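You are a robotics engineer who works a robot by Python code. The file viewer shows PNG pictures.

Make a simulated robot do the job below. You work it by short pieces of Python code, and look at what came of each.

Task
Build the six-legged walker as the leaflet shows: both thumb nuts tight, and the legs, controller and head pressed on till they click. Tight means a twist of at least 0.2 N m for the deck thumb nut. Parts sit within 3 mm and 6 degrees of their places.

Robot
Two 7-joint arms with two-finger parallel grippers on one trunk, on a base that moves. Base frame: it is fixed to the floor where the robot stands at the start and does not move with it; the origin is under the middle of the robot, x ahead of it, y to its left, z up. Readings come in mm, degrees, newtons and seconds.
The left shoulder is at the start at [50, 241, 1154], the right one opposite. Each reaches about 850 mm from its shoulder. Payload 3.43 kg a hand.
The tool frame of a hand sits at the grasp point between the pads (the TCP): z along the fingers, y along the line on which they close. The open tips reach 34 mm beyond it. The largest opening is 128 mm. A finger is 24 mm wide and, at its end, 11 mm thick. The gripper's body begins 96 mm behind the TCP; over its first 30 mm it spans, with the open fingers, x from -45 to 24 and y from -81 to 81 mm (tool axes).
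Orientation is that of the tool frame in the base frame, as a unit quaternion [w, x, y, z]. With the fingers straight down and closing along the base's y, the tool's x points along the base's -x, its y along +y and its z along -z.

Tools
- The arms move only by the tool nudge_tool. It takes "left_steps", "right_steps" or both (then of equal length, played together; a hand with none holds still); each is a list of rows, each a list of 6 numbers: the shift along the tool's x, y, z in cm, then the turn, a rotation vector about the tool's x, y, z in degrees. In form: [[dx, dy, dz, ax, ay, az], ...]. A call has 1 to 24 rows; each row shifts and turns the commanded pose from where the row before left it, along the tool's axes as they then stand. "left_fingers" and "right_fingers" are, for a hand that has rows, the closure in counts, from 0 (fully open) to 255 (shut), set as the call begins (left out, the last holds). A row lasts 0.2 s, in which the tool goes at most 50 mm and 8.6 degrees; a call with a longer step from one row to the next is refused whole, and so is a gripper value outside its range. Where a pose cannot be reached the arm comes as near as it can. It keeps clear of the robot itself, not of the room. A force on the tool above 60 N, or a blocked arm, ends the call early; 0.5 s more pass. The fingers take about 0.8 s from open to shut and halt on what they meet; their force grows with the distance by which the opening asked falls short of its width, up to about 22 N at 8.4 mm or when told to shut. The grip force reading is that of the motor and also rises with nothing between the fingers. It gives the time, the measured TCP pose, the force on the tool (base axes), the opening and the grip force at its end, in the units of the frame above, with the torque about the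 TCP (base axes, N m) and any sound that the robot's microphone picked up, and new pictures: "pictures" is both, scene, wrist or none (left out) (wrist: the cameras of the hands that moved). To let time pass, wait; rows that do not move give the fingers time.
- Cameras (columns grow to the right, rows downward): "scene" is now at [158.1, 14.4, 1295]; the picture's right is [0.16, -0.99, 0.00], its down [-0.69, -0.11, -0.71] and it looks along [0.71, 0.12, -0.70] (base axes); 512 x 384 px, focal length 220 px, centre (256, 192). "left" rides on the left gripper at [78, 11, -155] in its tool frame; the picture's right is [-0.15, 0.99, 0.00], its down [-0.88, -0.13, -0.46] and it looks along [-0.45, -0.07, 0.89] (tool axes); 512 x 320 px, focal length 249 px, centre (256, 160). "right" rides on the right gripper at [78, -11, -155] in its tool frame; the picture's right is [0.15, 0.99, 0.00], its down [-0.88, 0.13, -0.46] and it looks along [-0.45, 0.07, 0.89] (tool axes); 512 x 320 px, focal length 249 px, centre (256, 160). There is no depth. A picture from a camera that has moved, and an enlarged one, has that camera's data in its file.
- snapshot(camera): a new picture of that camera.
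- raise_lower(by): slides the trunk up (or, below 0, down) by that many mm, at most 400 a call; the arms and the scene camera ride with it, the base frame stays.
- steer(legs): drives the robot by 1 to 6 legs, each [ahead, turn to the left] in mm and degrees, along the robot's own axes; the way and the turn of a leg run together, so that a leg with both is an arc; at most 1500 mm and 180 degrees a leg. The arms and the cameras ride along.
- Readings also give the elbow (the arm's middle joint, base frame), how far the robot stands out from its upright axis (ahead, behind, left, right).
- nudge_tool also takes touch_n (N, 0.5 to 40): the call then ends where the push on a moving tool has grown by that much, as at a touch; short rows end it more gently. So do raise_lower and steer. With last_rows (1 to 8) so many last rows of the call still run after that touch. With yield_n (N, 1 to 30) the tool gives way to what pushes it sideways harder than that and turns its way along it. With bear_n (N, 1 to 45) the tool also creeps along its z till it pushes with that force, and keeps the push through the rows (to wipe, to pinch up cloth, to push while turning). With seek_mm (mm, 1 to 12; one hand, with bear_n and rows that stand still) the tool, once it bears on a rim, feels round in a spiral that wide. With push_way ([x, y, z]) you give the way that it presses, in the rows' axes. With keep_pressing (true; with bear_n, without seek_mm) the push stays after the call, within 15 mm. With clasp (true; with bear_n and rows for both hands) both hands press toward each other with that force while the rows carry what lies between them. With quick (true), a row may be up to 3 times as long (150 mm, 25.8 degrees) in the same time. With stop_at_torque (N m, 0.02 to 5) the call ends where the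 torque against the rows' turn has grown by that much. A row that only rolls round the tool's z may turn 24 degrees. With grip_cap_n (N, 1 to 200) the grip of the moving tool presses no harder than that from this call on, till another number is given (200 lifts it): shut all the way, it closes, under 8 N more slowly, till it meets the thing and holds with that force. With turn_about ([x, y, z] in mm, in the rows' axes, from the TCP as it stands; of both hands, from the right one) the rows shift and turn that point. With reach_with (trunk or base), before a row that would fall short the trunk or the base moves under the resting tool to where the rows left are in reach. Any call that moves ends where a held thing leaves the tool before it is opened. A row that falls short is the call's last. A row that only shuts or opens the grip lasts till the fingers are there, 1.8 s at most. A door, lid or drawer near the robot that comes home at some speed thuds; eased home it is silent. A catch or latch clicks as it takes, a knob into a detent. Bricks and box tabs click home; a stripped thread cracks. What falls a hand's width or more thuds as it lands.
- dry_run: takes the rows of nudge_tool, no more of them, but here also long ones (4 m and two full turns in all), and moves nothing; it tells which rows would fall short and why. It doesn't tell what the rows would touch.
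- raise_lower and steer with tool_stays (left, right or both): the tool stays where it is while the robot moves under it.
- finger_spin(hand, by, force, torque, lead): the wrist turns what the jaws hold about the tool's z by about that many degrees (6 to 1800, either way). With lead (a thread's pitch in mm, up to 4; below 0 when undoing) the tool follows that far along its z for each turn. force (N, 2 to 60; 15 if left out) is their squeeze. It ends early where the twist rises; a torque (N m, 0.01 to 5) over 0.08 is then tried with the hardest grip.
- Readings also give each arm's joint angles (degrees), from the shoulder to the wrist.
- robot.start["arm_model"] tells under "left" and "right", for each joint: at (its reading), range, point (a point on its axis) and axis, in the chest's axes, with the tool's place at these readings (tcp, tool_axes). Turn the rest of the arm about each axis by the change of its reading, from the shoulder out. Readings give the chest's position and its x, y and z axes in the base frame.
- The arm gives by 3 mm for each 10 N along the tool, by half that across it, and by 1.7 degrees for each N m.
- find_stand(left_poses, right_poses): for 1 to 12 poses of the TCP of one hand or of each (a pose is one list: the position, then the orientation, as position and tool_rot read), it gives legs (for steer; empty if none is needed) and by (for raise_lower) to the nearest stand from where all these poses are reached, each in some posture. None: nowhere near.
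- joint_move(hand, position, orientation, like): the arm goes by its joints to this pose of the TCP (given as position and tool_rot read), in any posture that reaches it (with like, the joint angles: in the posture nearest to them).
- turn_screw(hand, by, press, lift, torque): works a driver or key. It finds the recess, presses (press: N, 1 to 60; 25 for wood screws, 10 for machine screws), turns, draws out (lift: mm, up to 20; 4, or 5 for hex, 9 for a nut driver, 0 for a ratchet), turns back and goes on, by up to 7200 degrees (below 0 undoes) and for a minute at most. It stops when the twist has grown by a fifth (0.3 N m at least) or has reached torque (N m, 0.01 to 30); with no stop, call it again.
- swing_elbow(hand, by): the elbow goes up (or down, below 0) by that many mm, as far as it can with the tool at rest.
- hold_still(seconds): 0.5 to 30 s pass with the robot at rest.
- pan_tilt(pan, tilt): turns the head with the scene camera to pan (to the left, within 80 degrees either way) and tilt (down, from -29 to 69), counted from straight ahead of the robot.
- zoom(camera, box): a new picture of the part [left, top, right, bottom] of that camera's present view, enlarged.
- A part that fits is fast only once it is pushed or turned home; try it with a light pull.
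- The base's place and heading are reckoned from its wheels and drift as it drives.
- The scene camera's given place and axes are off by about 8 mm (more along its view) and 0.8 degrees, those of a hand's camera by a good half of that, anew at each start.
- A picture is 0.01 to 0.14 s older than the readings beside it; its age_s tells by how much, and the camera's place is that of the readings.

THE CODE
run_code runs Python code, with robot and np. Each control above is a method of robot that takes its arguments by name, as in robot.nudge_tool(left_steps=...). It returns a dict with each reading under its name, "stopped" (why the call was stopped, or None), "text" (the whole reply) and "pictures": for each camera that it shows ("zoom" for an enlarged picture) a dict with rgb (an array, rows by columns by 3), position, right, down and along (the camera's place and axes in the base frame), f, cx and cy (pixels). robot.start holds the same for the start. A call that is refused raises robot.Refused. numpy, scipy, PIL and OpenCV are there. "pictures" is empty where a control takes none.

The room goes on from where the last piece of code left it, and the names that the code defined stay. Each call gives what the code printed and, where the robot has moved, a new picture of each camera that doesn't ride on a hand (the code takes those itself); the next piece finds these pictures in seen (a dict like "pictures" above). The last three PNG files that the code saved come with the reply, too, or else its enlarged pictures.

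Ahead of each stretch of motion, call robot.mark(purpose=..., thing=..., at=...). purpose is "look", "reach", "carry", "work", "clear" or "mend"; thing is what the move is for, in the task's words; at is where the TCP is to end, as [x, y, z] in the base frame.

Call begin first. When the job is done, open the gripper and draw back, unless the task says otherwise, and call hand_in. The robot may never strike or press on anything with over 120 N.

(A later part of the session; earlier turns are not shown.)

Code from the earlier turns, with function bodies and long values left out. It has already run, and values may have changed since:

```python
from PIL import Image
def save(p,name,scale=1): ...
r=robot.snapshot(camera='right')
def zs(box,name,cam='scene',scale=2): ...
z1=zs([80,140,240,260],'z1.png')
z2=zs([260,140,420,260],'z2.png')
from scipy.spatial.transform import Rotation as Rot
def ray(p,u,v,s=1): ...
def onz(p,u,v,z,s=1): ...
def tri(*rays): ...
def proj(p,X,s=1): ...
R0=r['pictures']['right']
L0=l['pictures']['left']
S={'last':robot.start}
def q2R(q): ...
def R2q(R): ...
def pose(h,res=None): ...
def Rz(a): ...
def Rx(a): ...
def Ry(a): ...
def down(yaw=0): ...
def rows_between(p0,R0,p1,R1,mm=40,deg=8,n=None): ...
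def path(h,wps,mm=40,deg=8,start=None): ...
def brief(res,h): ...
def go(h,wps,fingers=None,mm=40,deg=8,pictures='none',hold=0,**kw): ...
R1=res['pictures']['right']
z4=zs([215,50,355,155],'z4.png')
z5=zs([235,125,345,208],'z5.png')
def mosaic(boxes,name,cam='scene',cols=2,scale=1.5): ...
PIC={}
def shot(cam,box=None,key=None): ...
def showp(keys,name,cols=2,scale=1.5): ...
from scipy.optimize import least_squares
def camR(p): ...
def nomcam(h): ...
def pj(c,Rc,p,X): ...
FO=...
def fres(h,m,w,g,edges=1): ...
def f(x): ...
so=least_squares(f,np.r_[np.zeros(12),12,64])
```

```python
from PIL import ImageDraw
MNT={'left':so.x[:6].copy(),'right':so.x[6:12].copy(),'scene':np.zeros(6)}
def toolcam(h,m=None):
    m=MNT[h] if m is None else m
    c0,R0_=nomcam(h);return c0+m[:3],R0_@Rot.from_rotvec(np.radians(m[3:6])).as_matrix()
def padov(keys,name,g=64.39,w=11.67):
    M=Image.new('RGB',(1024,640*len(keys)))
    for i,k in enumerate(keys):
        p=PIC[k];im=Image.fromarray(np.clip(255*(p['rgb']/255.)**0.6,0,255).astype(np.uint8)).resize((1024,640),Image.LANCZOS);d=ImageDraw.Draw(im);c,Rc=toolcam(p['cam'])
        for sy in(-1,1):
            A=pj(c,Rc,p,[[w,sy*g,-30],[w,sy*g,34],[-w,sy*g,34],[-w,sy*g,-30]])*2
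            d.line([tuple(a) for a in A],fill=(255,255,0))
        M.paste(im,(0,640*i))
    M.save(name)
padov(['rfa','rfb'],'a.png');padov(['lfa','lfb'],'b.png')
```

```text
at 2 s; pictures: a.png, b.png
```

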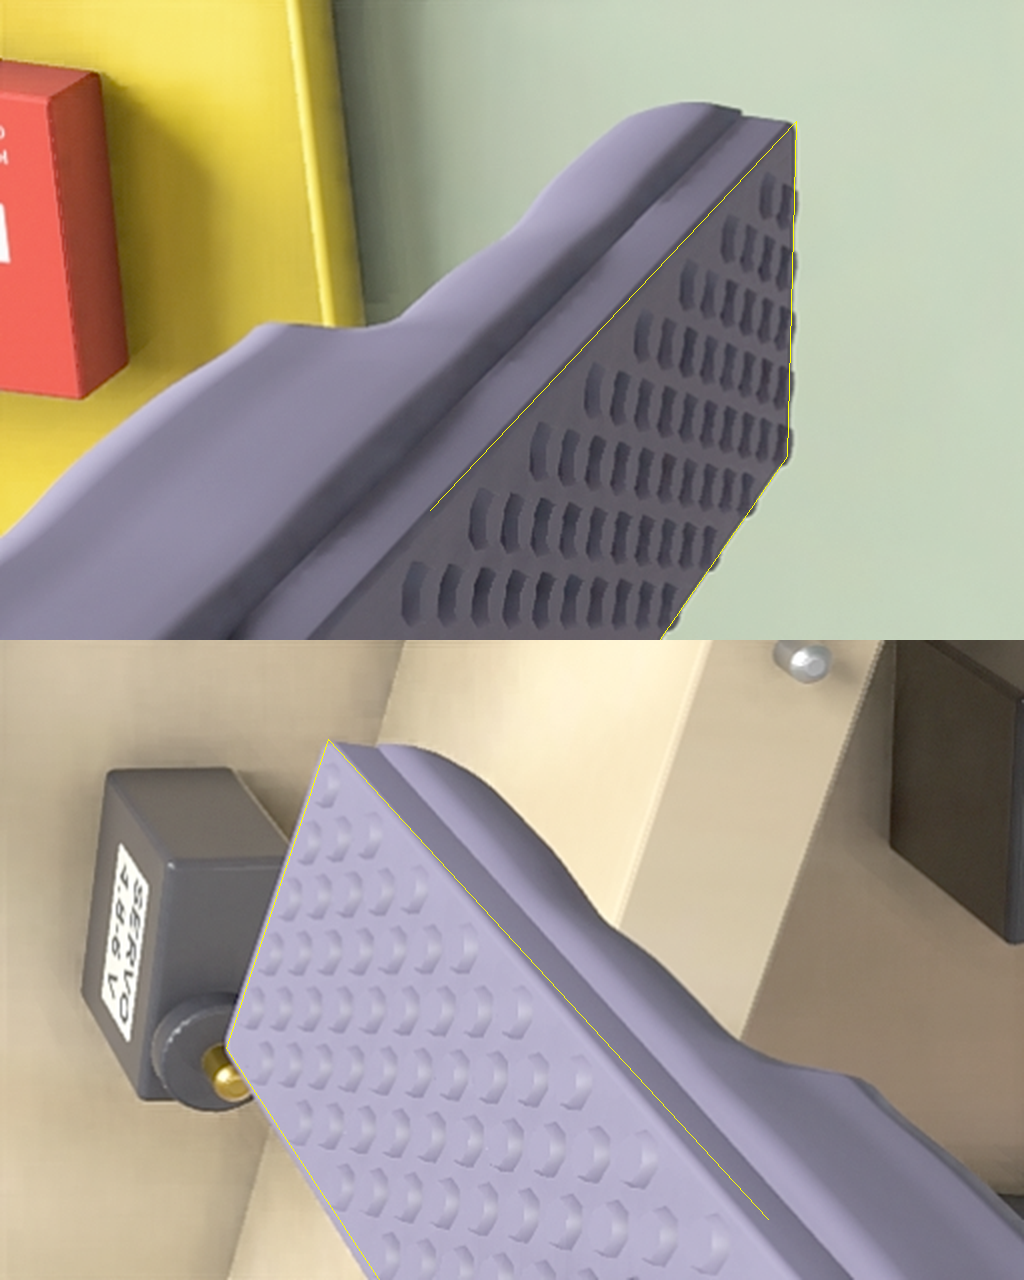

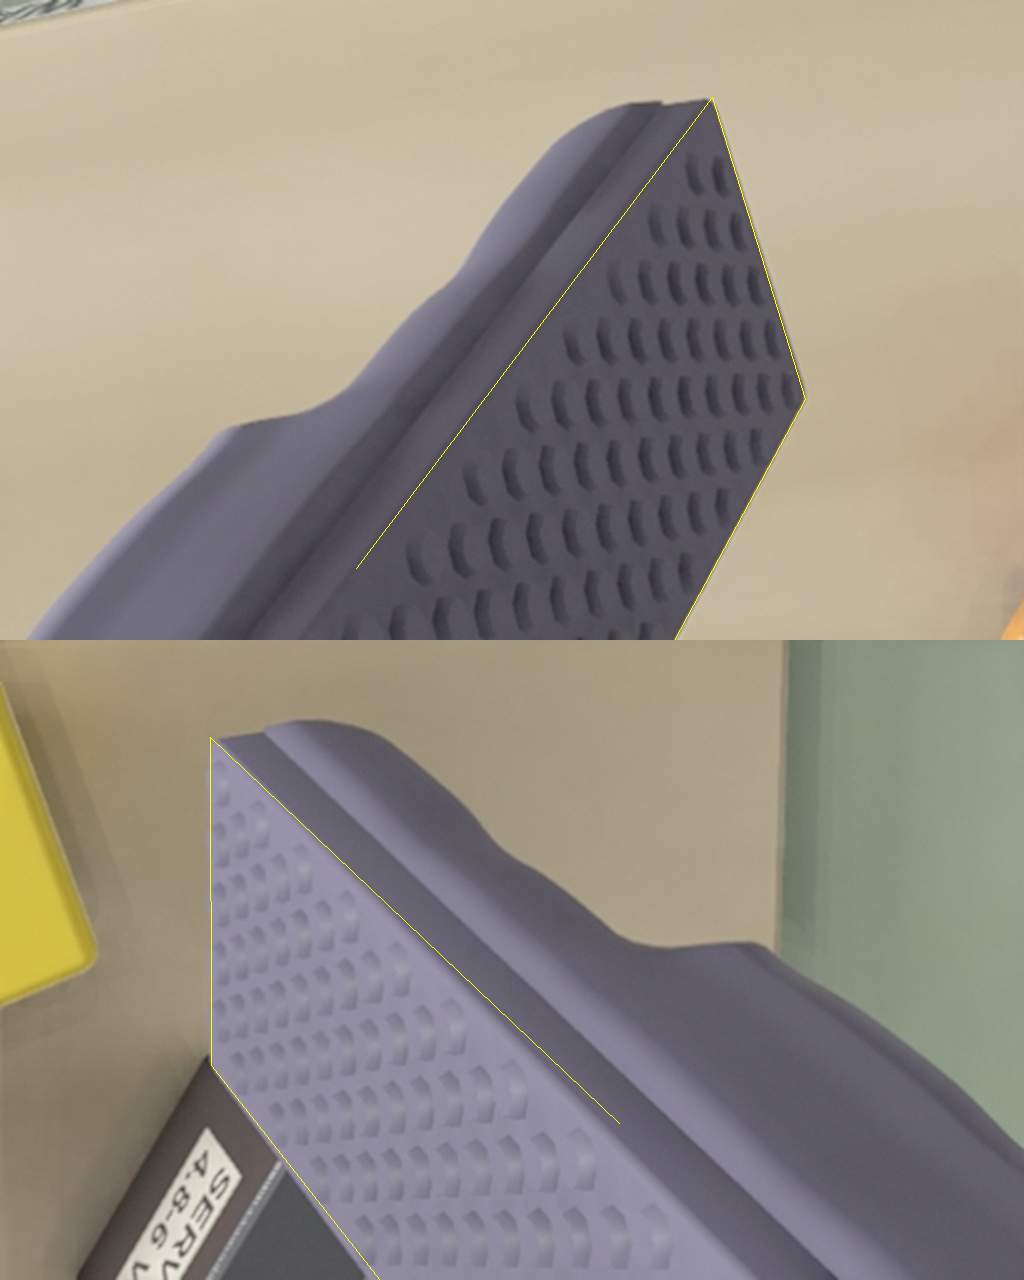

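```python
def view(cam,box,key,name=None,scale=2,gamma=0.8):
    p=shot(cam,box,key)
    if name:
        Image.fromarray(np.clip(255*(p['rgb']/255.)**gamma,0,255).astype(np.uint8)).resize((p['rgb'].shape[1]*scale,p['rgb'].shape[0]*scale),Image.LANCZOS).save(name)
    return p
for k,p in [('z1',z1),('z2',z2),('z5',z5)]:
    PIC[k]=dict(p,cam='scene',view=('scene',0))
PIC['R0']=dict(R0,cam='right',view=('right',0));PIC['R1']=dict(R1,cam='right',view=PIC['rfa']['view']);PIC['L0']=dict(L0,cam='left',view=PIC['lfa']['view'])
view('left',[190,95,400,230],'L0a','a.png');view('right',[220,75,480,245],'R1a','b.png');view('scene',[300,135,460,265],'S1','c.png')
```

```text
at 2 s; pictures: a.png, b.png, c.png
```

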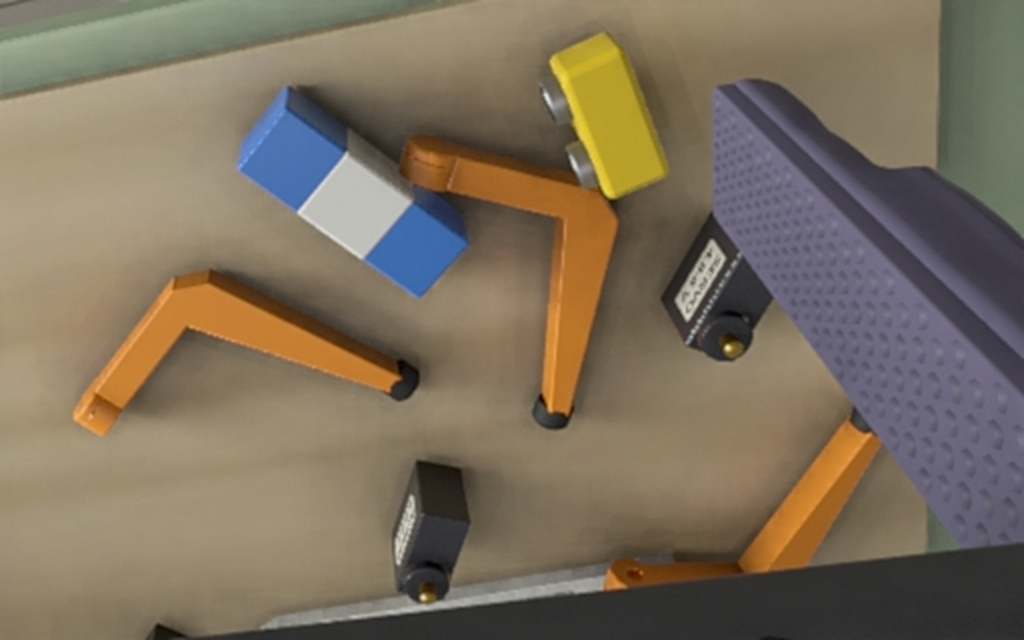

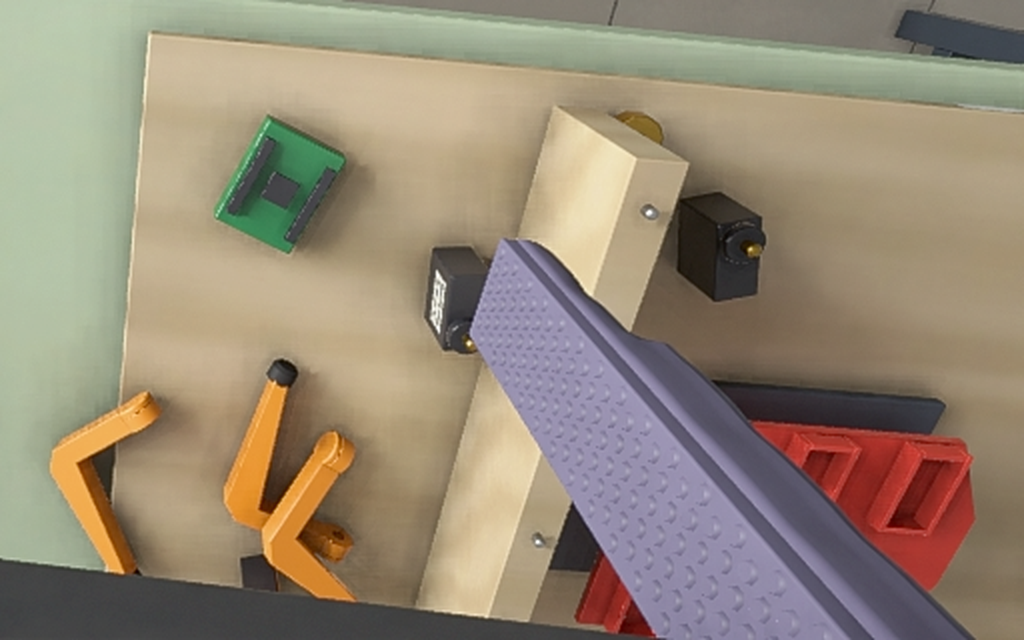

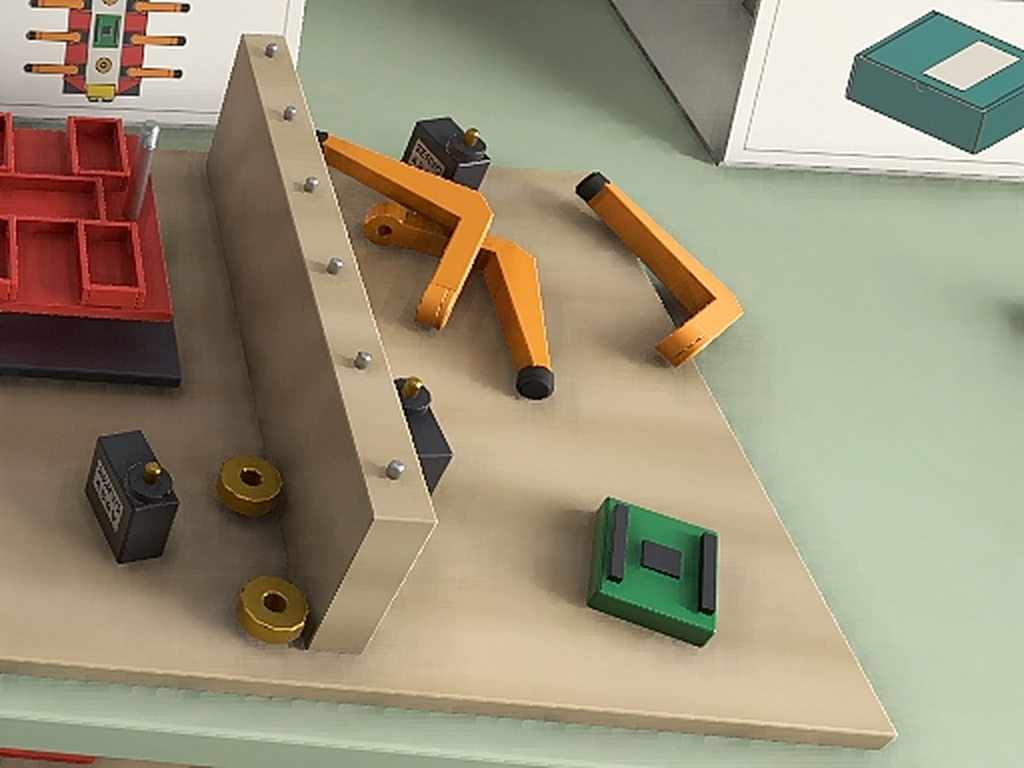

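```python
OBS=[]
def ob(k,s=2,off=(0,0),**pts):
    for n,uv in pts.items():OBS.append((k,n,(uv[0]-off[0])/s,(uv[1]-off[1])/s))
ob('S1',bFR=(896,735),rTL=(373,519),rTR=(437,521),rBR=(363,653),peg1=(396,466),peg2=(364,357),peg3=(335,263),peg4=(311,182),sv4=(152,467),sv5=(414,382),cFL=(609,497),cFR=(718,532),cNR=(714,636),cNL=(591,598),chip=(661,558),baseNR=(180,380),nut1=(251,477),nut2=(273,602))
ob('R1a',bFR=(150,32),rTR=(638,158),rTL=(688,163),rBR=(556,106),peg1=(651,212),peg4=(540,541),sv4=(756,250),sv5=(471,343),cNR=(270,116),cNL=(346,158),cFL=(290,253),cFR=(216,214),chip=(282,190),baseNL=(944,403),chNL=(963,439))
ob('z5',baseNL=(189,648),baseNR=(826,688),chNL=(268,548))
ob('R0',nut1=(401,347),nut2=(401,288),sv4=(449,343),baseNR=(425,396),baseNL=(603,410),peg2=(351,334),peg3=(354,391),bFR=(160,235))
ob('L0a',baNR=(238,168),baFL=(467,243),baFR=(417,296),bdNR=(298,213),bdNL=(348,152),bdFL=(414,203),bdFR=(362,260),sv2=(427,596))
ob('z1',baFL=(325,394),baFR=(392,369),baNR=(444,490),bdFL=(336,433),bdFR=(409,405),bdNR=(427,451),bdNL=(353,476),sv2=(529,157))
ob('L0',sv4=(30,372)) if False else None
def truecam(p,m=None,dv=None):
    h=p['cam'];m=MNT[h] if m is None else m
    Rn=camR(p);c=np.array(p['position'],float)
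    if h=='scene':
        c=c+Rn@m[:3]
    else:
        c=c+Rn@nomcam(h)[1].T@m[:3]
    Rc=Rn@Rot.from_rotvec(np.radians(m[3:6])).as_matrix()
    if dv is None: dv=DV.get(p['view'])
    if dv is not None:
        c=c+dv[:3];Rc=Rot.from_rotvec(np.radians(dv[3:])).as_matrix()@Rc
    return c,Rc
DV={}
def RAY(k,u,v,s=2):
    p=PIC[k];c,Rc=truecam(p);d=Rc@np.array([(u/s-p['cx'])/p['f'],(v/s-p['cy'])/p['f'],1]);return c,d/np.linalg.norm(d)
def ONZ(k,u,v,z,s=2):
    o,d=RAY(k,u,v,s);return o+d*(z-o[2])/d[2]
def PJ(k,X,s=2):
    p=PIC[k];c,Rc=truecam(p);return pj(c,Rc,p,X)*s
PIC['z1']['view']=PIC['z2']['view']=('scene',0);PIC['z5']['view']=PIC['S1']['view']
PT={};PAD=[11.67,64.39]
def BA(extra=None,verbose=True):
    names=sorted({o[1] for o in OBS if len({PIC[q[0]]['view'] for q in OBS if q[1]==o[1]})>1})
    obs=[o for o in OBS if o[1] in names]
    views=list({PIC[o[0]]['view'] for o in obs})
    X0=[PT[n] if n in PT else tri(*[RAY(o[0],o[2],o[3],1) for o in obs if o[1]==n])[0] for n in names]
    x0=np.r_[MNT['left'],MNT['right'],MNT['scene'],PAD,np.concatenate([DV.get(v,np.zeros(6)) for v in views]),np.ravel(X0)]
    nv=len(views);keys=sorted({o[0] for o in obs})
    idx={k:([names.index(o[1]) for o in obs if o[0]==k],np.array([o[2:] for o in obs if o[0]==k])) for k in keys}
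    def F(x,rep=False):
        M={'left':x[:6],'right':x[6:12],'scene':x[12:18]};dv=x[20:20+6*nv].reshape(-1,6);X=x[20+6*nv:].reshape(-1,3)
        out=[fres('left',x[:6],x[18],x[19],.3),fres('right',x[6:12],x[18],x[19],.3),x[:3]/4,x[3:6]/.5,x[6:9]/4,x[9:12]/.5,x[12:15]/8,x[15:18]/.8,[(x[19]-64.4)/.4],(dv[:,:3]/.6).ravel(),(dv[:,3:]/.08).ravel()]
        for k in keys:
            p=PIC[k];c,Rc=truecam(p,M[p['cam']],dv[views.index(p['view'])]);ii,uv=idx[k]
            e=pj(c,Rc,p,X[ii])-uv;sg=np.hypot(0.8,p['f']*0.0006);out.append(e.ravel()/sg)
            if rep:print(k,'rms',round(float(np.sqrt((e**2).mean())),2),[(names[i],np.round(a,1).tolist()) for i,a in zip(ii,e) if np.abs(a).max()>2.2*sg])
        if extra:out.append(extra(dict(zip(names,X))))
        return np.concatenate([np.ravel(o) for o in out])
    so=least_squares(F,x0,loss='soft_l1',f_scale=2);x=so.x
    MNT['left'],MNT['right'],MNT['scene']=x[:6].copy(),x[6:12].copy(),x[12:18].copy();PAD[:]=x[18:20]
    for v,d in zip(views,x[20:20+6*nv].reshape(-1,6)):DV[v]=d
    for n,X in zip(names,x[20+6*nv:].reshape(-1,3)):PT[n]=X
    if verbose:
        F(x,True);sd=np.sqrt(np.diag(np.linalg.inv(so.jac.T@so.jac)))
        for i,h in enumerate(['left','right','scene']):print(h,np.round(MNT[h],2).tolist(),'sd',np.round(sd[6*i:6*i+6],2).tolist())
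        print(PAD);print({n:np.round(PT[n],1).tolist() for n in names})
BA()
```

```text
L0a rms 0.47 []
R0 rms 1.43 [('nut2', [-2.7, -0.3]), ('sv4', [-3.2, 0.6]), ('peg3', [3.2, 0.2])]
R1a rms 0.78 [('chNL', [0.4, 3.0])]
S1 rms 0.54 []
z1 rms 0.78 [('sv2', [-0.4, 2.7])]
z5 rms 0.75 []
left [0.23, -3.96, -1.73, -0.18, 0.57, 0.23] sd [1.25, 1.46, 1.22, 0.32, 0.39, 0.1]
right [-2.48, -2.68, 2.03, 0.39, -1.45, -0.23] sd [1.17, 1.16, 1.18, 0.31, 0.31, 0.09]
scene [36.95, -21.19, 18.27, -2.32, -3.53, 0.89] sd [2.49, 3.99, 2.18, 0.44, 0.32, 0.27]
[np.float64(11.718804695522696), np.float64(64.49791550663862)]
{'bFR': [478.2, -346.5, 835.0], 'baFL': [502.5, 409.7, 868.5], 'baFR': [521.3, 391.1, 865.8], 'baNR': [468.3, 338.2, 860.8], 'baseNL': [604.9, 93.1, 834.6], 'baseNR': [619.6, -98.2, 830.9], 'bdFL': [485.7, 394.1, 867.2], 'bdFR': [505.6, 374.3, 864.0], 'bdNL': [466.1, 374.9, 866.0], 'bdNR': [486.1, 355.4, 861.5], 'cFL': [567.8, -266.3, 844.5], 'cFR': [555.1, -304.2, 844.2], 'cNL': [518.0, -250.1, 842.3], 'cNR': [503.9, -288.5, 846.5], 'chNL': [603.3, 66.3, 881.7], 'chip': [536.2, -276.9, 848.7], 'nut1': [551.4, -122.7, 850.0], 'nut2': [485.6, -126.0, 858.0], 'peg1': [498.4, -152.4, 931.0], 'peg2': [413.6, -98.1, 1070.2], 'peg3': [444.6, -94.7, 1070.3], 'peg4': [660.4, -138.5, 922.3], 'rBR': [480.4, -162.5, 841.0], 'rTL': [478.8, -143.9, 926.3], 'rTR': [479.3, -163.7, 928.4], 'sv2': [638.1, 380.4, 884.7], 'sv4': [520.6, -76.8, 886.9], 'sv5': [584.6, -182.2, 882.9]}
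at 2 s; pictures: none, as the robot has not moved
```

```python
OBS[:]=[o for o in OBS if not(o[0]=='R0' and o[1] in('peg2','peg3'))]
PT.clear();DV.clear();MNT['scene']=np.zeros(6)
BA()
for n in ['peg1','peg4']:print(n,PJ('R0',PT[n]))
```

```text
L0a rms 0.28 []
R0 rms 0.38 []
R1a rms 0.38 []
S1 rms 0.26 []
z1 rms 0.34 []
z5 rms 0.49 []
left [-0.54, -3.34, -2.05, 0.02, 0.39, 0.21] sd [1.19, 1.37, 1.22, 0.31, 0.36, 0.1]
right [-4.49, -6.13, 1.58, 0.83, -0.49, -0.14] sd [1.1, 0.97, 1.18, 0.29, 0.26, 0.09]
scene [-4.41, 0.3, 27.54, -0.48, -0.27, 0.41] sd [3.97, 3.83, 2.19, 0.4, 0.36, 0.23]
[np.float64(11.6919203484903), np.float64(64.53322916896391)]
{'bFR': [476.5, -344.0, 827.9], 'baFL': [508.3, 410.0, 855.1], 'baFR': [526.1, 390.7, 854.6], 'baNR': [469.5, 337.0, 855.0], 'baseNL': [599.4, 97.0, 837.9], 'baseNR': [605.8, -89.4, 843.2], 'bdFL': [490.2, 393.7, 855.3], 'bdFR': [509.1, 373.4, 854.4], 'bdNL': [469.1, 374.0, 856.5], 'bdNR': [488.4, 354.3, 853.8], 'cFL': [566.4, -262.4, 841.7], 'cFR': [553.1, -300.9, 841.8], 'cNL': [517.5, -245.2, 835.5], 'cNR': [503.1, -284.6, 839.2], 'chNL': [599.5, 73.5, 880.9], 'chip': [535.3, -273.0, 843.5], 'nut1': [550.9, -115.1, 845.3], 'nut2': [488.8, -117.9, 845.0], 'peg1': [499.8, -142.3, 918.9], 'peg4': [661.3, -132.9, 919.0], 'rBR': [480.2, -153.9, 831.7], 'rTL': [479.6, -132.9, 913.4], 'rTR': [480.3, -153.6, 915.3], 'sv2': [642.8, 379.7, 876.5], 'sv4': [520.5, -66.7, 879.3], 'sv5': [585.1, -176.4, 877.5]}
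peg1 [[351.3 333.1]]
peg4 [[360.8 485.4]]
at 2 s; pictures: none, as the robot has not moved
```

```python
def P7(p,R):return [float(v) for v in p]+R2q(R)
for nm,uv in dict(stud1=(377,266),stud2=(779,289)).items():print(nm,ONZ('z5',*uv,935))
for nm,uv in dict(pFL=(345,262),pFR=(692,280),pNL=(325,515),pNR=(720,542)).items():print(nm,ONZ('z5',*uv,892))
PIC['z4']=dict(z4,cam='scene',view=PIC['S1']['view'])
print('leaflet foot',ONZ('z4',52,745,820),ONZ('z5',880,287,820))
print('bench edge',ONZ('S1',100,705,820),ONZ('R1a',600,20,820))
print('deck',ONZ('z1',448,130,833),ONZ('z1',661,142,833),'sv6',ONZ('S1',472,133,878))
L=[P7([715,50,960],down(-90)),P7([715,-60,960],down(-90)),P7([730,400,870],down(-90)),P7([480,470,870],down(0)),P7([715,-60,1020],down(-90))]
Rr=[P7([715,-60,960],down(-90)),P7([715,50,960],down(-90)),P7([740,-230,870],down(-90)),P7([489,-118,865],down(-90)),P7([715,50,1020],down(-90))]
print(robot.find_stand(left_poses=L,right_poses=Rr)['text'])
```

```text
stud1 [664.7  51.8 935. ]
stud2 [670.3 -61.3 935. ]
pFL [726.9  66.  892. ]
pFR [733.4 -44.7 892. ]
pNL [604.2  58.2 892. ]
pNR [609.5 -51.1 892. ]
leaflet foot [812.6 252.5 820. ] [ 843.7 -127.1  820. ]
bench edge [448.6 -55.3 820. ] [ 441.6 -141.7  820. ]
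deck [709.6 471.5 833. ] [716.4 356.8 833. ] sv6 [ 770.3 -236.5  878. ]
legs: [[225.0, 0.0]]
by: 0.0
at 2 s; pictures: scene
```

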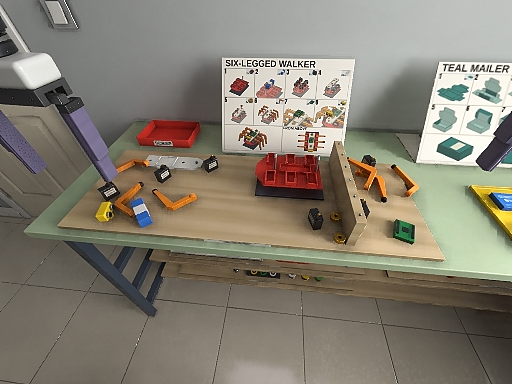

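```python
robot.mark(purpose='look',thing='chassis and floor before the base')
res=robot.pan_tilt(pan=5,tilt=60);S['last']=res
view('scene',None,'S2','a.png')
print({k:v for k,v in PIC['S2'].items() if k!='rgb'})
```

```text
{'position': array([ 141.8,    6.2, 1273.6]), 'right': array([ 0.1, -1. ,  0. ]), 'down': array([-0.9, -0.1, -0.5]), 'along': array([ 0.5,  0. , -0.9]), 'f': 220.5, 'cx': 256.0, 'cy': 192.0, 'age_s': 0.03, 'cam': 'scene', 'view': ('scene', (np.float64(141.8), np.float64(6.2), np.float64(1273.6)))}
at 4 s; pictures: scene, a.png
```

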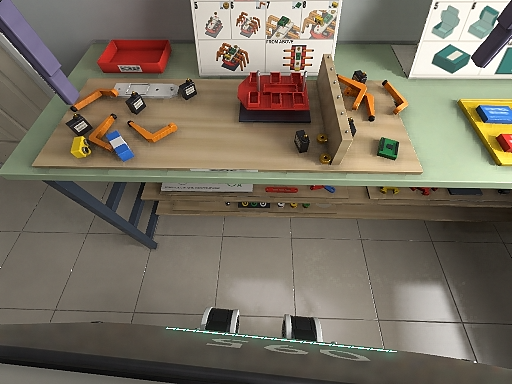

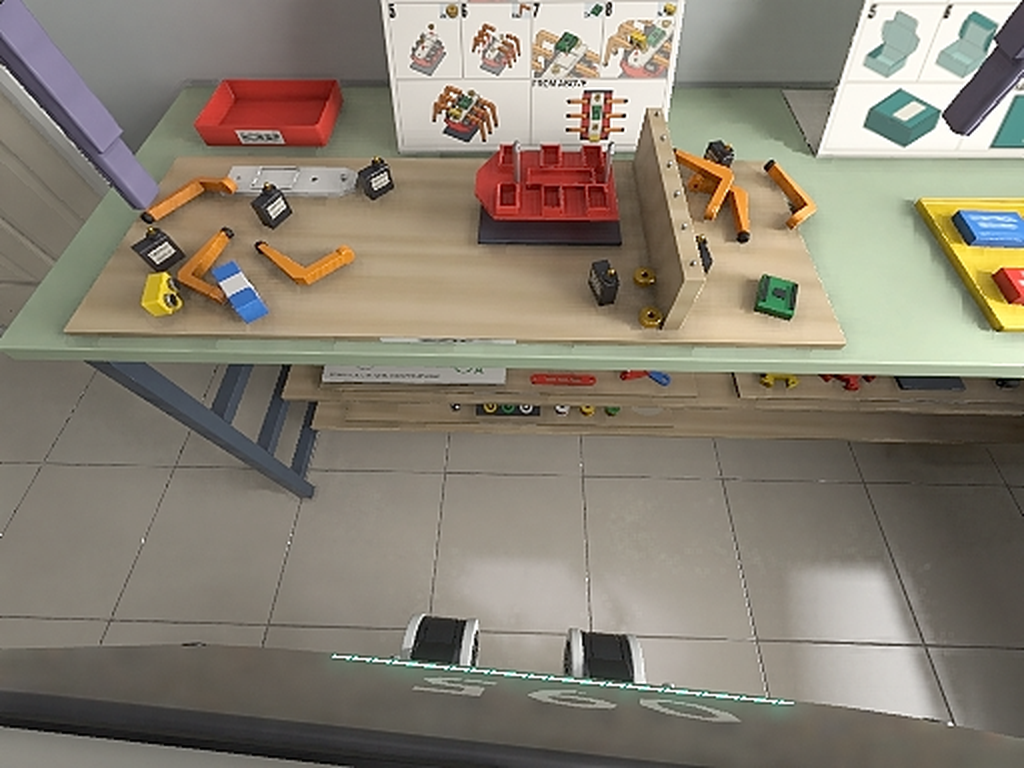

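```python
print('wheel',ONZ('S2',440,617,100),ONZ('S2',600,632,100))
print('chest',[ONZ('S2',560,676,z) for z in(1150,1100,1000)])
print('bench foot',ONZ('S2',308,497,0),'shelf edge',[ONZ('S2',560,432,z) for z in (100,200,300)],[ONZ('S2',560,404,z) for z in (300,400,500)],[ONZ('S2',420,384,z) for z in (300,400,500,600)])
print('bench edge',ONZ('S2',560,362,820))
```

```text
wheel [176.1 189.3 100. ] [ 176.4 -177.9  100. ]
chest [array([ 148.9,    3. , 1150. ]), array([ 145.9,   -1.5, 1100. ]), array([ 139.8,  -10.3, 1000. ])]
bench foot [446.8 630.4   0. ] shelf edge [array([661.3, -73. , 100. ]), array([617.3, -65.6, 200. ]), array([573.2, -58.3, 300. ])] [array([646.5, -56.1, 300. ]), array([594.7, -49. , 400. ]), array([543. , -41.8, 500. ])] [array([674.7, 291.6, 300. ]), array([620. , 262.2, 400. ]), array([565.3, 232.7, 500. ]), array([510.5, 203.2, 600. ])]
bench edge [431.6 -17.3 820. ]
at 4 s; pictures: none, as the robot has not moved
```

```python
robot.mark(purpose='reach',thing='battery (drive to the bench)',at=[615,377,1069])
res=robot.steer(legs=[[200,0]]);S['last']=res;print(res['text'])
view('scene',None,'S3');view('left',None,'L1','a.png');view('right',None,'R2','b.png')
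```

```text
clock: 5.5
left_position: [617.2, 377.4, 1069.7]
left_tool_rot: [0.0, -0.002, 1.0, 0.0]
left_ft_force: [0.1, 0.6, 1.5]
left_wrist_torque: [0.0, 0.02, 0.0]
left_finger_gap: 128.1
left_gripper_force: 0.1
left_joint angles: [-25.7, 121.9, 34.2, 101.4, 118.7, -88.6, 27.4]
left_elbow: [338.6, 497.1, 1302.4]
right_position: [681.4, -330.0, 1111.1]
right_tool_rot: [0.0, -0.001, 1.0, 0.0]
right_ft_force: [-0.5, -0.4, 0.3]
right_wrist_torque: [0.04, 0.02, 0.0]
right_finger_gap: 128.2
right_gripper_force: 0.1
right_joint angles: [117.1, 52.1, -94.4, 84.4, -74.7, 108.4, -145.9]
right_elbow: [436.4, -475.4, 1247.1]
trunk travel left (down, up): [-326.0, 75.0]
robot x, y, heading: [198.5, 2.1, 0.2]
stands out: [527.0, 280.0, 571.0, 536.0]
chest position: [202.2, 0.2, 1153.8]
chest axes: [[1.0, 0.0019, -0.0004], [-0.0019, 1.0, 0.0], [0.0004, 0.0, 1.0]]
head pan, tilt: [5.0, 59.9]
at 6 s; pictures: scene, a.png, b.png
```

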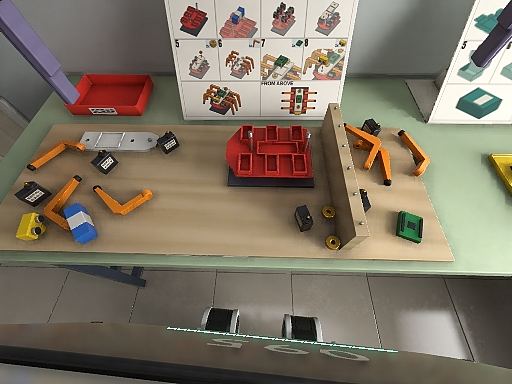

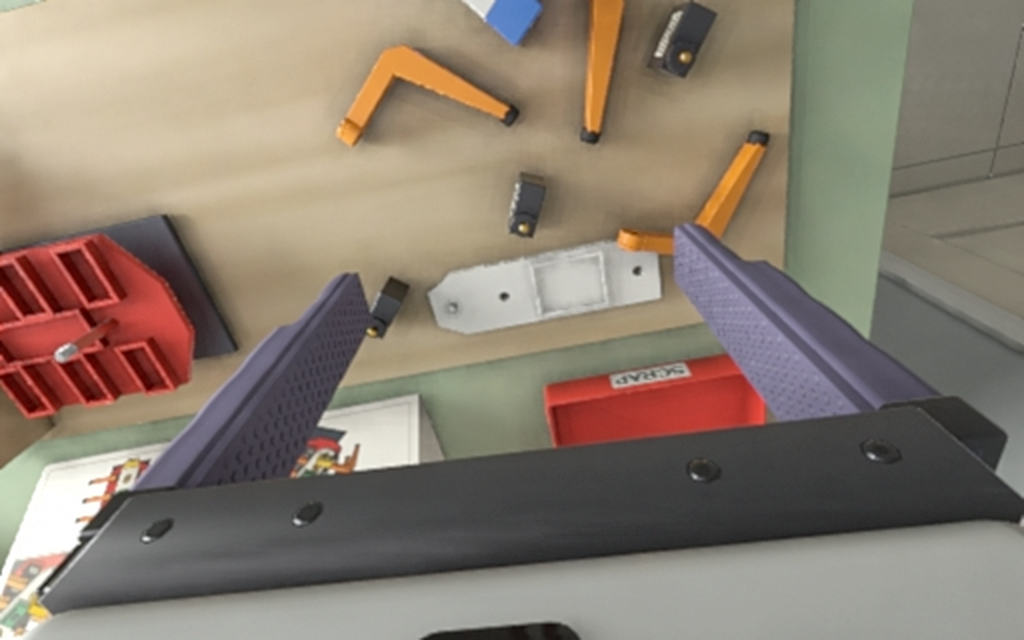

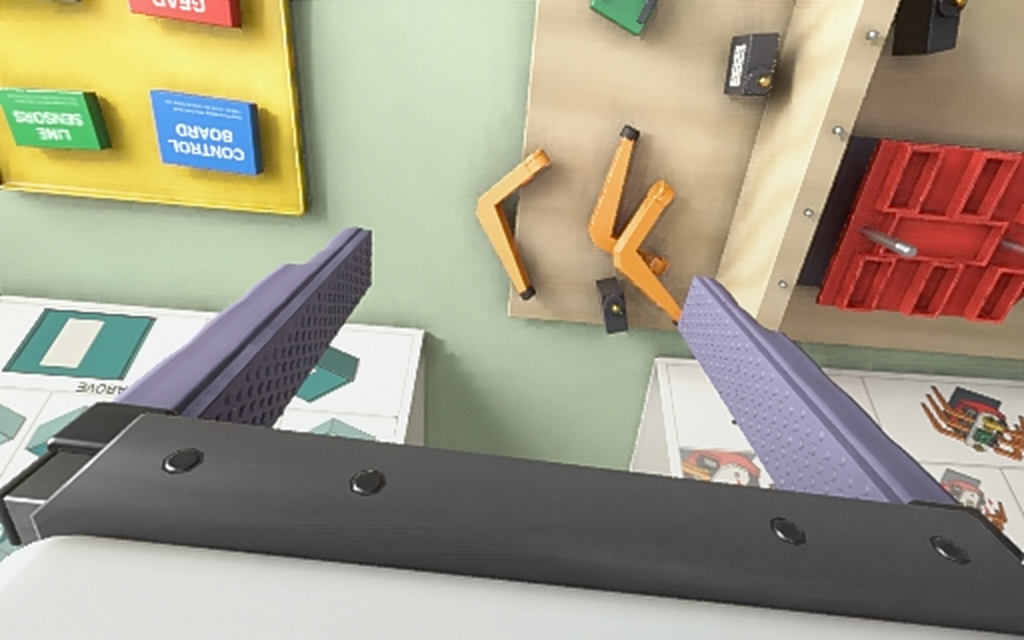

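```python
for k in PIC:
    if k not in('S3','L1','R2'):PIC[k]['old']=True
view('scene',[220,112,325,191],'S3c','a.png',gamma=.7);view('left',[0,95,130,215],'L1c','b.png',gamma=.7);view('right',[380,55,512,175],'R2c','c.png',gamma=.8)
for k in['S3c','L1c','R2c']:print(PIC[k]['rgb'].shape)
```

```text
(384, 512, 3)
(320, 512, 3)
(320, 512, 3)
at 6 s; pictures: a.png, b.png, c.png
```

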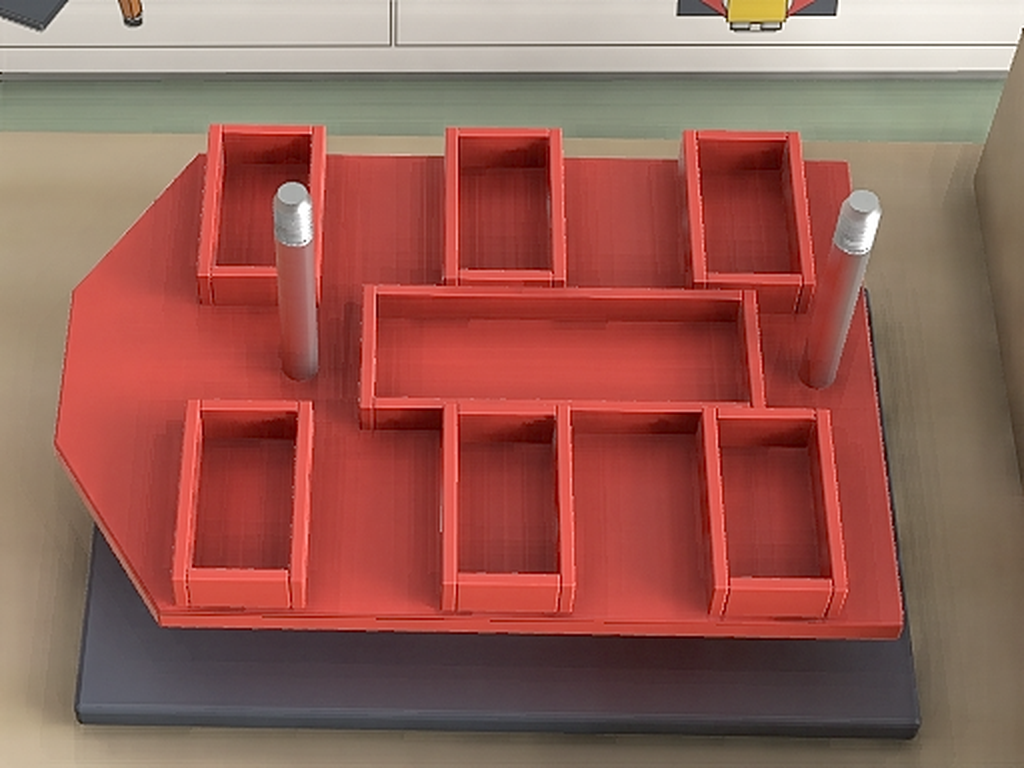

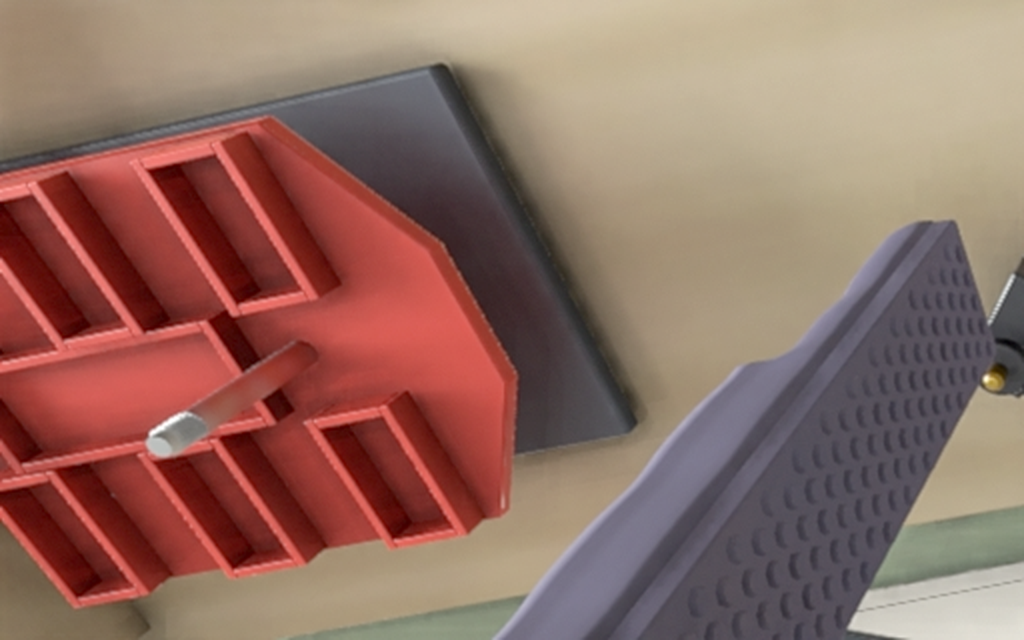

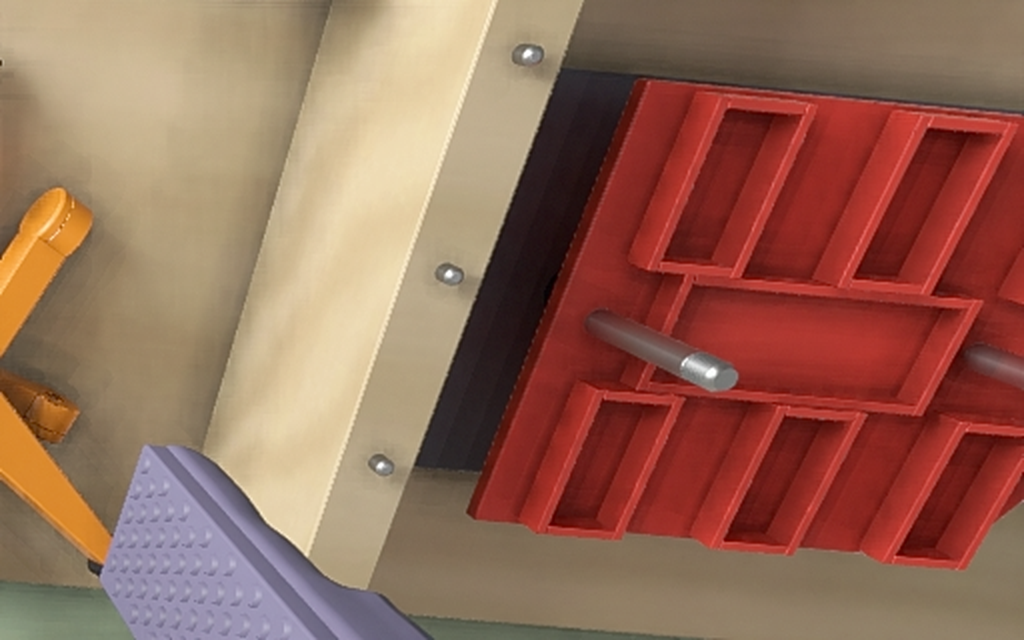

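```python
ob('S3c',F1d=(209,124),F1c=(326,126),F1a=(197,273),F2d=(446,127),F2c=(562,129),F2a=(442,278),F2b=(567,280),F3d=(684,131),F3c=(800,132),F3a=(691,282),F3b=(815,283),N1d=(188,401),N1c=(313,402),N1a=(173,575),N1b=(306,578),N2d=(442,404),N2c=(571,405),N2a=(442,580),N2b=(576,583),N3d=(702,408),N3c=(830,409),N3a=(714,586),N3b=(848,589),Bd=(363,285),Bc=(756,290),Ba=(360,405),st1=(292,193),st2=(863,201),pNR=(903,624),pFR=(848,162),pNL=(162,614),pFL=(199,154),pnN=(55,443),pnF=(73,291),baseNL=(76,710),baseNR=(919,726))
ob('L1c',N1b=(132,162),N1a=(222,139),N1d=(318,297),N1c=(232,316),N2a=(37,181),N2d=(143,334),N2c=(58,349),F1b=(305,423),F1a=(390,404),F1d=(467,535),F1c=(390,547),F2b=(139,455),F2a=(221,438),F2d=(305,565),F2c=(230,577),F3a=(55,472),F3d=(148,596),F3c=(75,607),Ba=(207,320),Bd=(274,425),st1=(158,445),pNL=(263,121),pnN=(438,245),pnF=(512,375),pFL=(501,513),baseNL=(432,68))
ob('R2c',N3b=(721,95),N3a=(817,103),N3d=(741,277),N3c=(652,269),N2b=(924,113),N2a=(1019,122),N2d=(931,294),N2c=(842,286),F3b=(600,390),F3a=(686,397),F3d=(620,539),F3c=(539,533),F2b=(782,406),F2a=(868,413),F2d=(793,555),F2c=(713,548),F1b=(963,421),F1d=(966,570),F1c=(886,564),Bb=(688,278),Ba=(983,301),Bd=(921,415),Bc=(639,390),st2=(724,378),pNR=(651,81),pFR=(483,519),peg3=(531,54),peg4=(453,274))
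OBS[:]=[(o[0],'pNL' if o[1]=='chNL' else o[1])+o[2:] for o in OBS]
ob('z5',st1=(377,265),st2=(779,288),F1d=(308,257),F3c=(735,279),N1a=(280,514),N3b=(771,545),pNR=(812,585))
CH=dict(cx=667,cy=3,cz=892,yaw=2.8,pitch=55,xin=14,xout=56,hw=13,bx=15,by0=-55,by1=30,bz=0,sy1=48,sy2=-65,sz=45,pz=-10,px=58,pyb=-80,pyn=70,nx=22,ny=100)
def chpts(c):
    P={}
    for i in(1,2,3):
        y=(2-i)*c['pitch']
        for r_,(x0,x1) in dict(N=(-c['xout'],-c['xin']),F=(c['xin'],c['xout'])).items():
            P[f'{r_}{i}a']=(x0,y+c['hw'],0);P[f'{r_}{i}b']=(x0,y-c['hw'],0);P[f'{r_}{i}c']=(x1,y-c['hw'],0);P[f'{r_}{i}d']=(x1,y+c['hw'],0)
    P.update(Ba=(-c['bx'],c['by1'],c['bz']),Bb=(-c['bx'],c['by0'],c['bz']),Bc=(c['bx'],c['by0'],c['bz']),Bd=(c['bx'],c['by1'],c['bz']),st1=(0,c['sy1'],c['sz']),st2=(0,c['sy2'],c['sz']),
      pNR=(-c['px'],c['pyb'],c['pz']),pFR=(c['px'],c['pyb'],c['pz']),pNL=(-c['px'],c['pyn'],c['pz']),pFL=(c['px'],c['pyn'],c['pz']),pnN=(-c['nx'],c['ny'],c['pz']),pnF=(c['nx'],c['ny'],c['pz']))
    R=Rz(c['yaw']);o=np.array([c['cx'],c['cy'],c['cz']])
    return {n:o+R@np.array(v,float) for n,v in P.items()}
def CW(x,y,z):return np.array([CH['cx'],CH['cy'],CH['cz']])+Rz(CH['yaw'])@np.array([x,y,z],float)
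def CL(X):return (np.array(X)-np.array([CH['cx'],CH['cy'],CH['cz']]))@Rz(CH['yaw'])
FS={'left':0.,'right':0.,'scene':0.};OLD=np.zeros(3)
def truecam(p,m=None,dv=None,old=None):
    h=p['cam'];m=MNT[h] if m is None else m
    Rn=camR(p);c=np.array(p['position'],float)
    c=c+(Rn@m[:3] if h=='scene' else Rn@nomcam(h)[1].T@m[:3])
    Rc=Rn@Rot.from_rotvec(np.radians(m[3:6])).as_matrix()
    if dv is None: dv=DV.get(p['view'])
    if dv is not None:
        c=c+dv[:3];Rc=Rot.from_rotvec(np.radians(dv[3:])).as_matrix()@Rc
    if p.get('old'):
        old=OLD if old is None else old
        c=Rz(old[2])@c+[old[0],old[1],0];Rc=Rz(old[2])@Rc
    return c,Rc
def BA(verbose=True,fsd=1e-5,sp=.7,sr=.08):
    ck=list(CH);cn=set(chpts(CH))
    names=sorted({o[1] for o in OBS if o[1] not in cn and len({PIC[q[0]]['view'] for q in OBS if q[1]==o[1]})>1})
    obs=[o for o in OBS if o[1] in names or o[1] in cn]
    views=list({PIC[o[0]]['view'] for o in obs})
    X0=[PT[n] if n in PT else tri(*[RAY(o[0],o[2],o[3],1) for o in obs if o[1]==n])[0] for n in names]
    x0=np.r_[MNT['left'],MNT['right'],MNT['scene'],PAD,OLD,0,[CH[k] for k in ck],np.concatenate([DV.get(v,np.zeros(6)) for v in views]),np.ravel(X0)]
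    nv=len(views);keys=sorted({o[0] for o in obs});i0=24+len(ck)
    idx={k:([o[1] for o in obs if o[0]==k],np.array([o[2:] for o in obs if o[0]==k])) for k in keys}
    def F(x,rep=False):
        M={'left':x[:6],'right':x[6:12],'scene':x[12:18]};dv=x[i0:i0+6*nv].reshape(-1,6);X=dict(zip(names,x[i0+6*nv:].reshape(-1,3)));X.update(chpts(dict(zip(ck,x[24:i0]))))
        out=[fres('left',x[:6],x[18],x[19],.3),fres('right',x[6:12],x[18],x[19],.3),x[:3]/4,x[3:6]/.5,x[6:9]/4,x[9:12]/.5,x[12:15]/[8,8,16],x[15:18]/.8,[(x[19]-64.4)/.4],x[20:23]/[3,3,.3],[x[23]/fsd],(dv[:,:3]/sp).ravel(),(dv[:,3:]/sr).ravel()]
        for k in keys:
            p=PIC[k];c,Rc=truecam(p,M[p['cam']],dv[views.index(p['view'])],x[20:23]);ii,uv=idx[k]
            pp=dict(f=p['f']*(1+(x[23] if p['cam']=='scene' else 0)),cx=p['cx'],cy=p['cy'])
            e=pj(c,Rc,pp,[X[i] for i in ii])-uv;sg=np.hypot(0.7,p['f']*0.0006);out.append(e.ravel()/sg)
            if rep:print(k,'rms',round(float(np.sqrt((e**2).mean())),2),[(i,np.round(a,1).tolist()) for i,a in zip(ii,e) if np.abs(a).max()>2.2*sg],np.round(dv[views.index(p['view'])],2).tolist())
        return np.concatenate([np.ravel(o) for o in out])
    so=least_squares(F,x0,loss='soft_l1',f_scale=2,x_scale='jac');x=so.x
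    MNT['left'],MNT['right'],MNT['scene']=x[:6].copy(),x[6:12].copy(),x[12:18].copy();PAD[:]=x[18:20];OLD[:]=x[20:23]
    CH.update(zip(ck,[float(v) for v in x[24:i0]]))
    for v,d in zip(views,x[i0:i0+6*nv].reshape(-1,6)):DV[v]=d
    for n,X in zip(names,x[i0+6*nv:].reshape(-1,3)):PT[n]=X
    if verbose:
        F(x,True);sd=np.sqrt(np.diag(np.linalg.pinv(so.jac.T@so.jac)))
        for i,h in enumerate(['left','right','scene']):print(h,np.round(MNT[h],2).tolist(),'sd',np.round(sd[6*i:6*i+6],2).tolist())
        print('cost',so.cost,'pad',np.round(PAD,2).tolist(),'old',np.round(OLD,2).tolist(),'fs',x[23]);print({k:round(v,2) for k,v in CH.items()},np.round(sd[24:28],2).tolist());print({n:np.round(PT[n],1).tolist() for n in names})
BA(fsd=.02);BA()
```

```text
L0a rms 0.29 [] [-0.02, 0.02, 0.12, 0.0, -0.01, -0.01]
L1c rms 0.83 [('pnF', [-0.5, 2.6])] [-0.13, -0.04, 0.66, -0.02, -0.01, -0.03]
R0 rms 0.34 [] [0.43, 0.19, 0.31, 0.0, -0.06, 0.0]
R1a rms 0.42 [] [-0.16, -0.22, -0.15, 0.01, -0.0, 0.02]
R2c rms 0.84 [('Bb', [0.1, -2.0]), ('pFR', [-3.3, -0.6])] [-0.05, 0.04, -0.93, -0.06, 0.05, 0.02]
S1 rms 0.3 [] [-0.23, 0.07, 0.25, 0.0, -0.01, -0.01]
S3c rms 0.66 [] [0.17, -0.04, -0.22, 0.02, -0.01, 0.01]
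z1 rms 0.35 [] [0.02, -0.02, -0.12, -0.01, 0.01, 0.0]
z5 rms 0.97 [('baseNL', [0.4, -2.4])] [-0.23, 0.07, 0.25, 0.0, -0.01, -0.01]
left [-1.02, -1.33, -2.19, 0.08, -0.14, 0.19] sd [0.73, 0.61, 1.15, 0.16, 0.16, 0.08]
right [-3.96, -5.66, 1.91, 0.68, -0.63, -0.18] sd [0.68, 0.5, 1.11, 0.15, 0.13, 0.08]
scene [-3.75, 2.43, 24.63, -0.22, -0.34, 0.31] sd [1.52, 1.59, 4.66, 0.16, 0.15, 0.11]
cost 100.32576601152135 pad [11.69, 64.52] old [0.34, 0.67, -0.0] fs 0.006939436719506531
{'cx': 671.71, 'cy': 7.55, 'cz': 890.57, 'yaw': 3.47, 'pitch': 54.99, 'xin': 17.96, 'xout': 64.26, 'hw': 13.34, 'bx': 17.11, 'by0': -55.41, 'by1': 31.03, 'bz': -1.88, 'sy1': 45.1, 'sy2': -69.07, 'sz': 42.58, 'pz': -11.08, 'px': 65.59, 'pyb': -81.26, 'pyn': 71.6, 'nx': 21.71, 'ny': 98.42} [0.89, 0.67, 1.46, 0.1]
{'bFR': [478.1, -343.7, 827.7], 'baFL': [507.7, 408.9, 856.0], 'baFR': [525.4, 389.6, 855.7], 'baNR': [469.1, 336.2, 855.8], 'baseNL': [601.5, 97.5, 838.4], 'baseNR': [614.1, -90.5, 836.4], 'bdFL': [489.8, 392.8, 856.1], 'bdFR': [508.5, 372.5, 855.4], 'bdNL': [468.8, 373.2, 857.1], 'bdNR': [487.9, 353.5, 854.7], 'cFL': [568.2, -262.0, 841.3], 'cFR': [554.9, -300.5, 841.3], 'cNL': [519.2, -244.7, 835.0], 'cNR': [504.7, -284.2, 838.8], 'chip': [537.0, -272.5, 843.1], 'nut1': [554.5, -115.3, 842.6], 'nut2': [491.5, -118.1, 842.7], 'peg1': [500.9, -142.0, 918.6], 'peg3': [609.1, -135.7, 918.3], 'peg4': [663.1, -132.4, 918.5], 'rBR': [481.8, -153.5, 831.1], 'rTL': [480.7, -132.6, 913.1], 'rTR': [481.4, -153.2, 915.0], 'sv2': [640.9, 378.4, 878.3], 'sv4': [522.0, -66.2, 878.8], 'sv5': [586.8, -175.8, 877.2]}
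L0a rms 0.29 [] [-0.06, 0.04, 0.1, 0.01, -0.01, -0.0]
L1c rms 0.83 [('pnF', [-0.5, 2.6])] [-0.11, -0.04, 0.67, -0.02, -0.01, -0.03]
R0 rms 0.34 [] [0.42, 0.17, 0.3, 0.0, -0.06, 0.0]
R1a rms 0.41 [] [-0.19, -0.21, -0.16, 0.01, 0.0, 0.02]
R2c rms 0.84 [('Bb', [0.1, -2.0]), ('pFR', [-3.3, -0.6])] [-0.03, 0.02, -0.92, -0.07, 0.05, 0.02]
S1 rms 0.29 [] [-0.19, 0.08, 0.15, 0.0, -0.0, -0.01]
S3c rms 0.66 [] [0.11, -0.02, -0.12, 0.02, -0.01, 0.01]
z1 rms 0.36 [] [0.06, -0.04, -0.1, -0.01, 0.01, -0.0]
z5 rms 0.98 [('baseNL', [0.5, -2.5])] [-0.19, 0.08, 0.15, 0.0, -0.0, -0.01]
left [-1.02, -1.32, -2.19, 0.08, -0.14, 0.19] sd [0.73, 0.61, 1.15, 0.16, 0.16, 0.08]
right [-4.04, -5.66, 1.89, 0.7, -0.63, -0.18] sd [0.67, 0.5, 1.11, 0.15, 0.13, 0.08]
scene [-3.59, 2.0, 27.94, -0.28, -0.35, 0.32] sd [1.5, 1.48, 1.59, 0.15, 0.15, 0.11]
cost 100.61349365823384 pad [11.69, 64.52] old [0.55, 0.66, 0.0] fs 8.326998526829901e-09
{'cx': 671.74, 'cy': 7.53, 'cz': 890.58, 'yaw': 3.47, 'pitch': 54.99, 'xin': 17.96, 'xout': 64.26, 'hw': 13.34, 'bx': 17.11, 'by0': -55.41, 'by1': 31.03, 'bz': -1.89, 'sy1': 45.09, 'sy2': -69.04, 'sz': 42.55, 'pz': -11.08, 'px': 65.59, 'pyb': -81.27, 'pyn': 71.6, 'nx': 21.72, 'ny': 98.43} [0.89, 0.67, 1.46, 0.1]
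{'bFR': [478.3, -343.6, 827.6], 'baFL': [507.6, 409.0, 856.4], 'baFR': [525.3, 389.7, 856.0], 'baNR': [469.2, 336.3, 855.9], 'baseNL': [601.5, 97.5, 838.4], 'baseNR': [614.2, -90.6, 836.1], 'bdFL': [489.7, 392.9, 856.4], 'bdFR': [508.5, 372.6, 855.7], 'bdNL': [468.8, 373.3, 857.3], 'bdNR': [487.9, 353.6, 854.9], 'cFL': [568.2, -262.0, 841.4], 'cFR': [554.9, -300.5, 841.4], 'cNL': [519.2, -244.7, 835.1], 'cNR': [504.8, -284.2, 838.8], 'chip': [537.0, -272.5, 843.1], 'nut1': [554.6, -115.4, 842.5], 'nut2': [491.7, -118.1, 842.6], 'peg1': [501.1, -141.8, 918.5], 'peg3': [609.1, -135.7, 918.3], 'peg4': [663.1, -132.4, 918.6], 'rBR': [481.8, -153.5, 831.1], 'rTL': [480.9, -132.5, 913.0], 'rTR': [481.6, -153.1, 914.9], 'sv2': [640.6, 378.5, 878.8], 'sv4': [522.0, -66.2, 878.8], 'sv5': [586.8, -175.8, 877.2]}
at 6 s; pictures: none, as the robot has not moved
```

```python
view('scene',[10,170,115,249],'S3a','a.png',gamma=.7);view('scene',[20,118,190,190],'S3b','b.png',gamma=.7);view('left',[160,0,400,150],'L1a','c.png',gamma=.8)
```

```text
at 6 s; pictures: a.png, b.png, c.png
```

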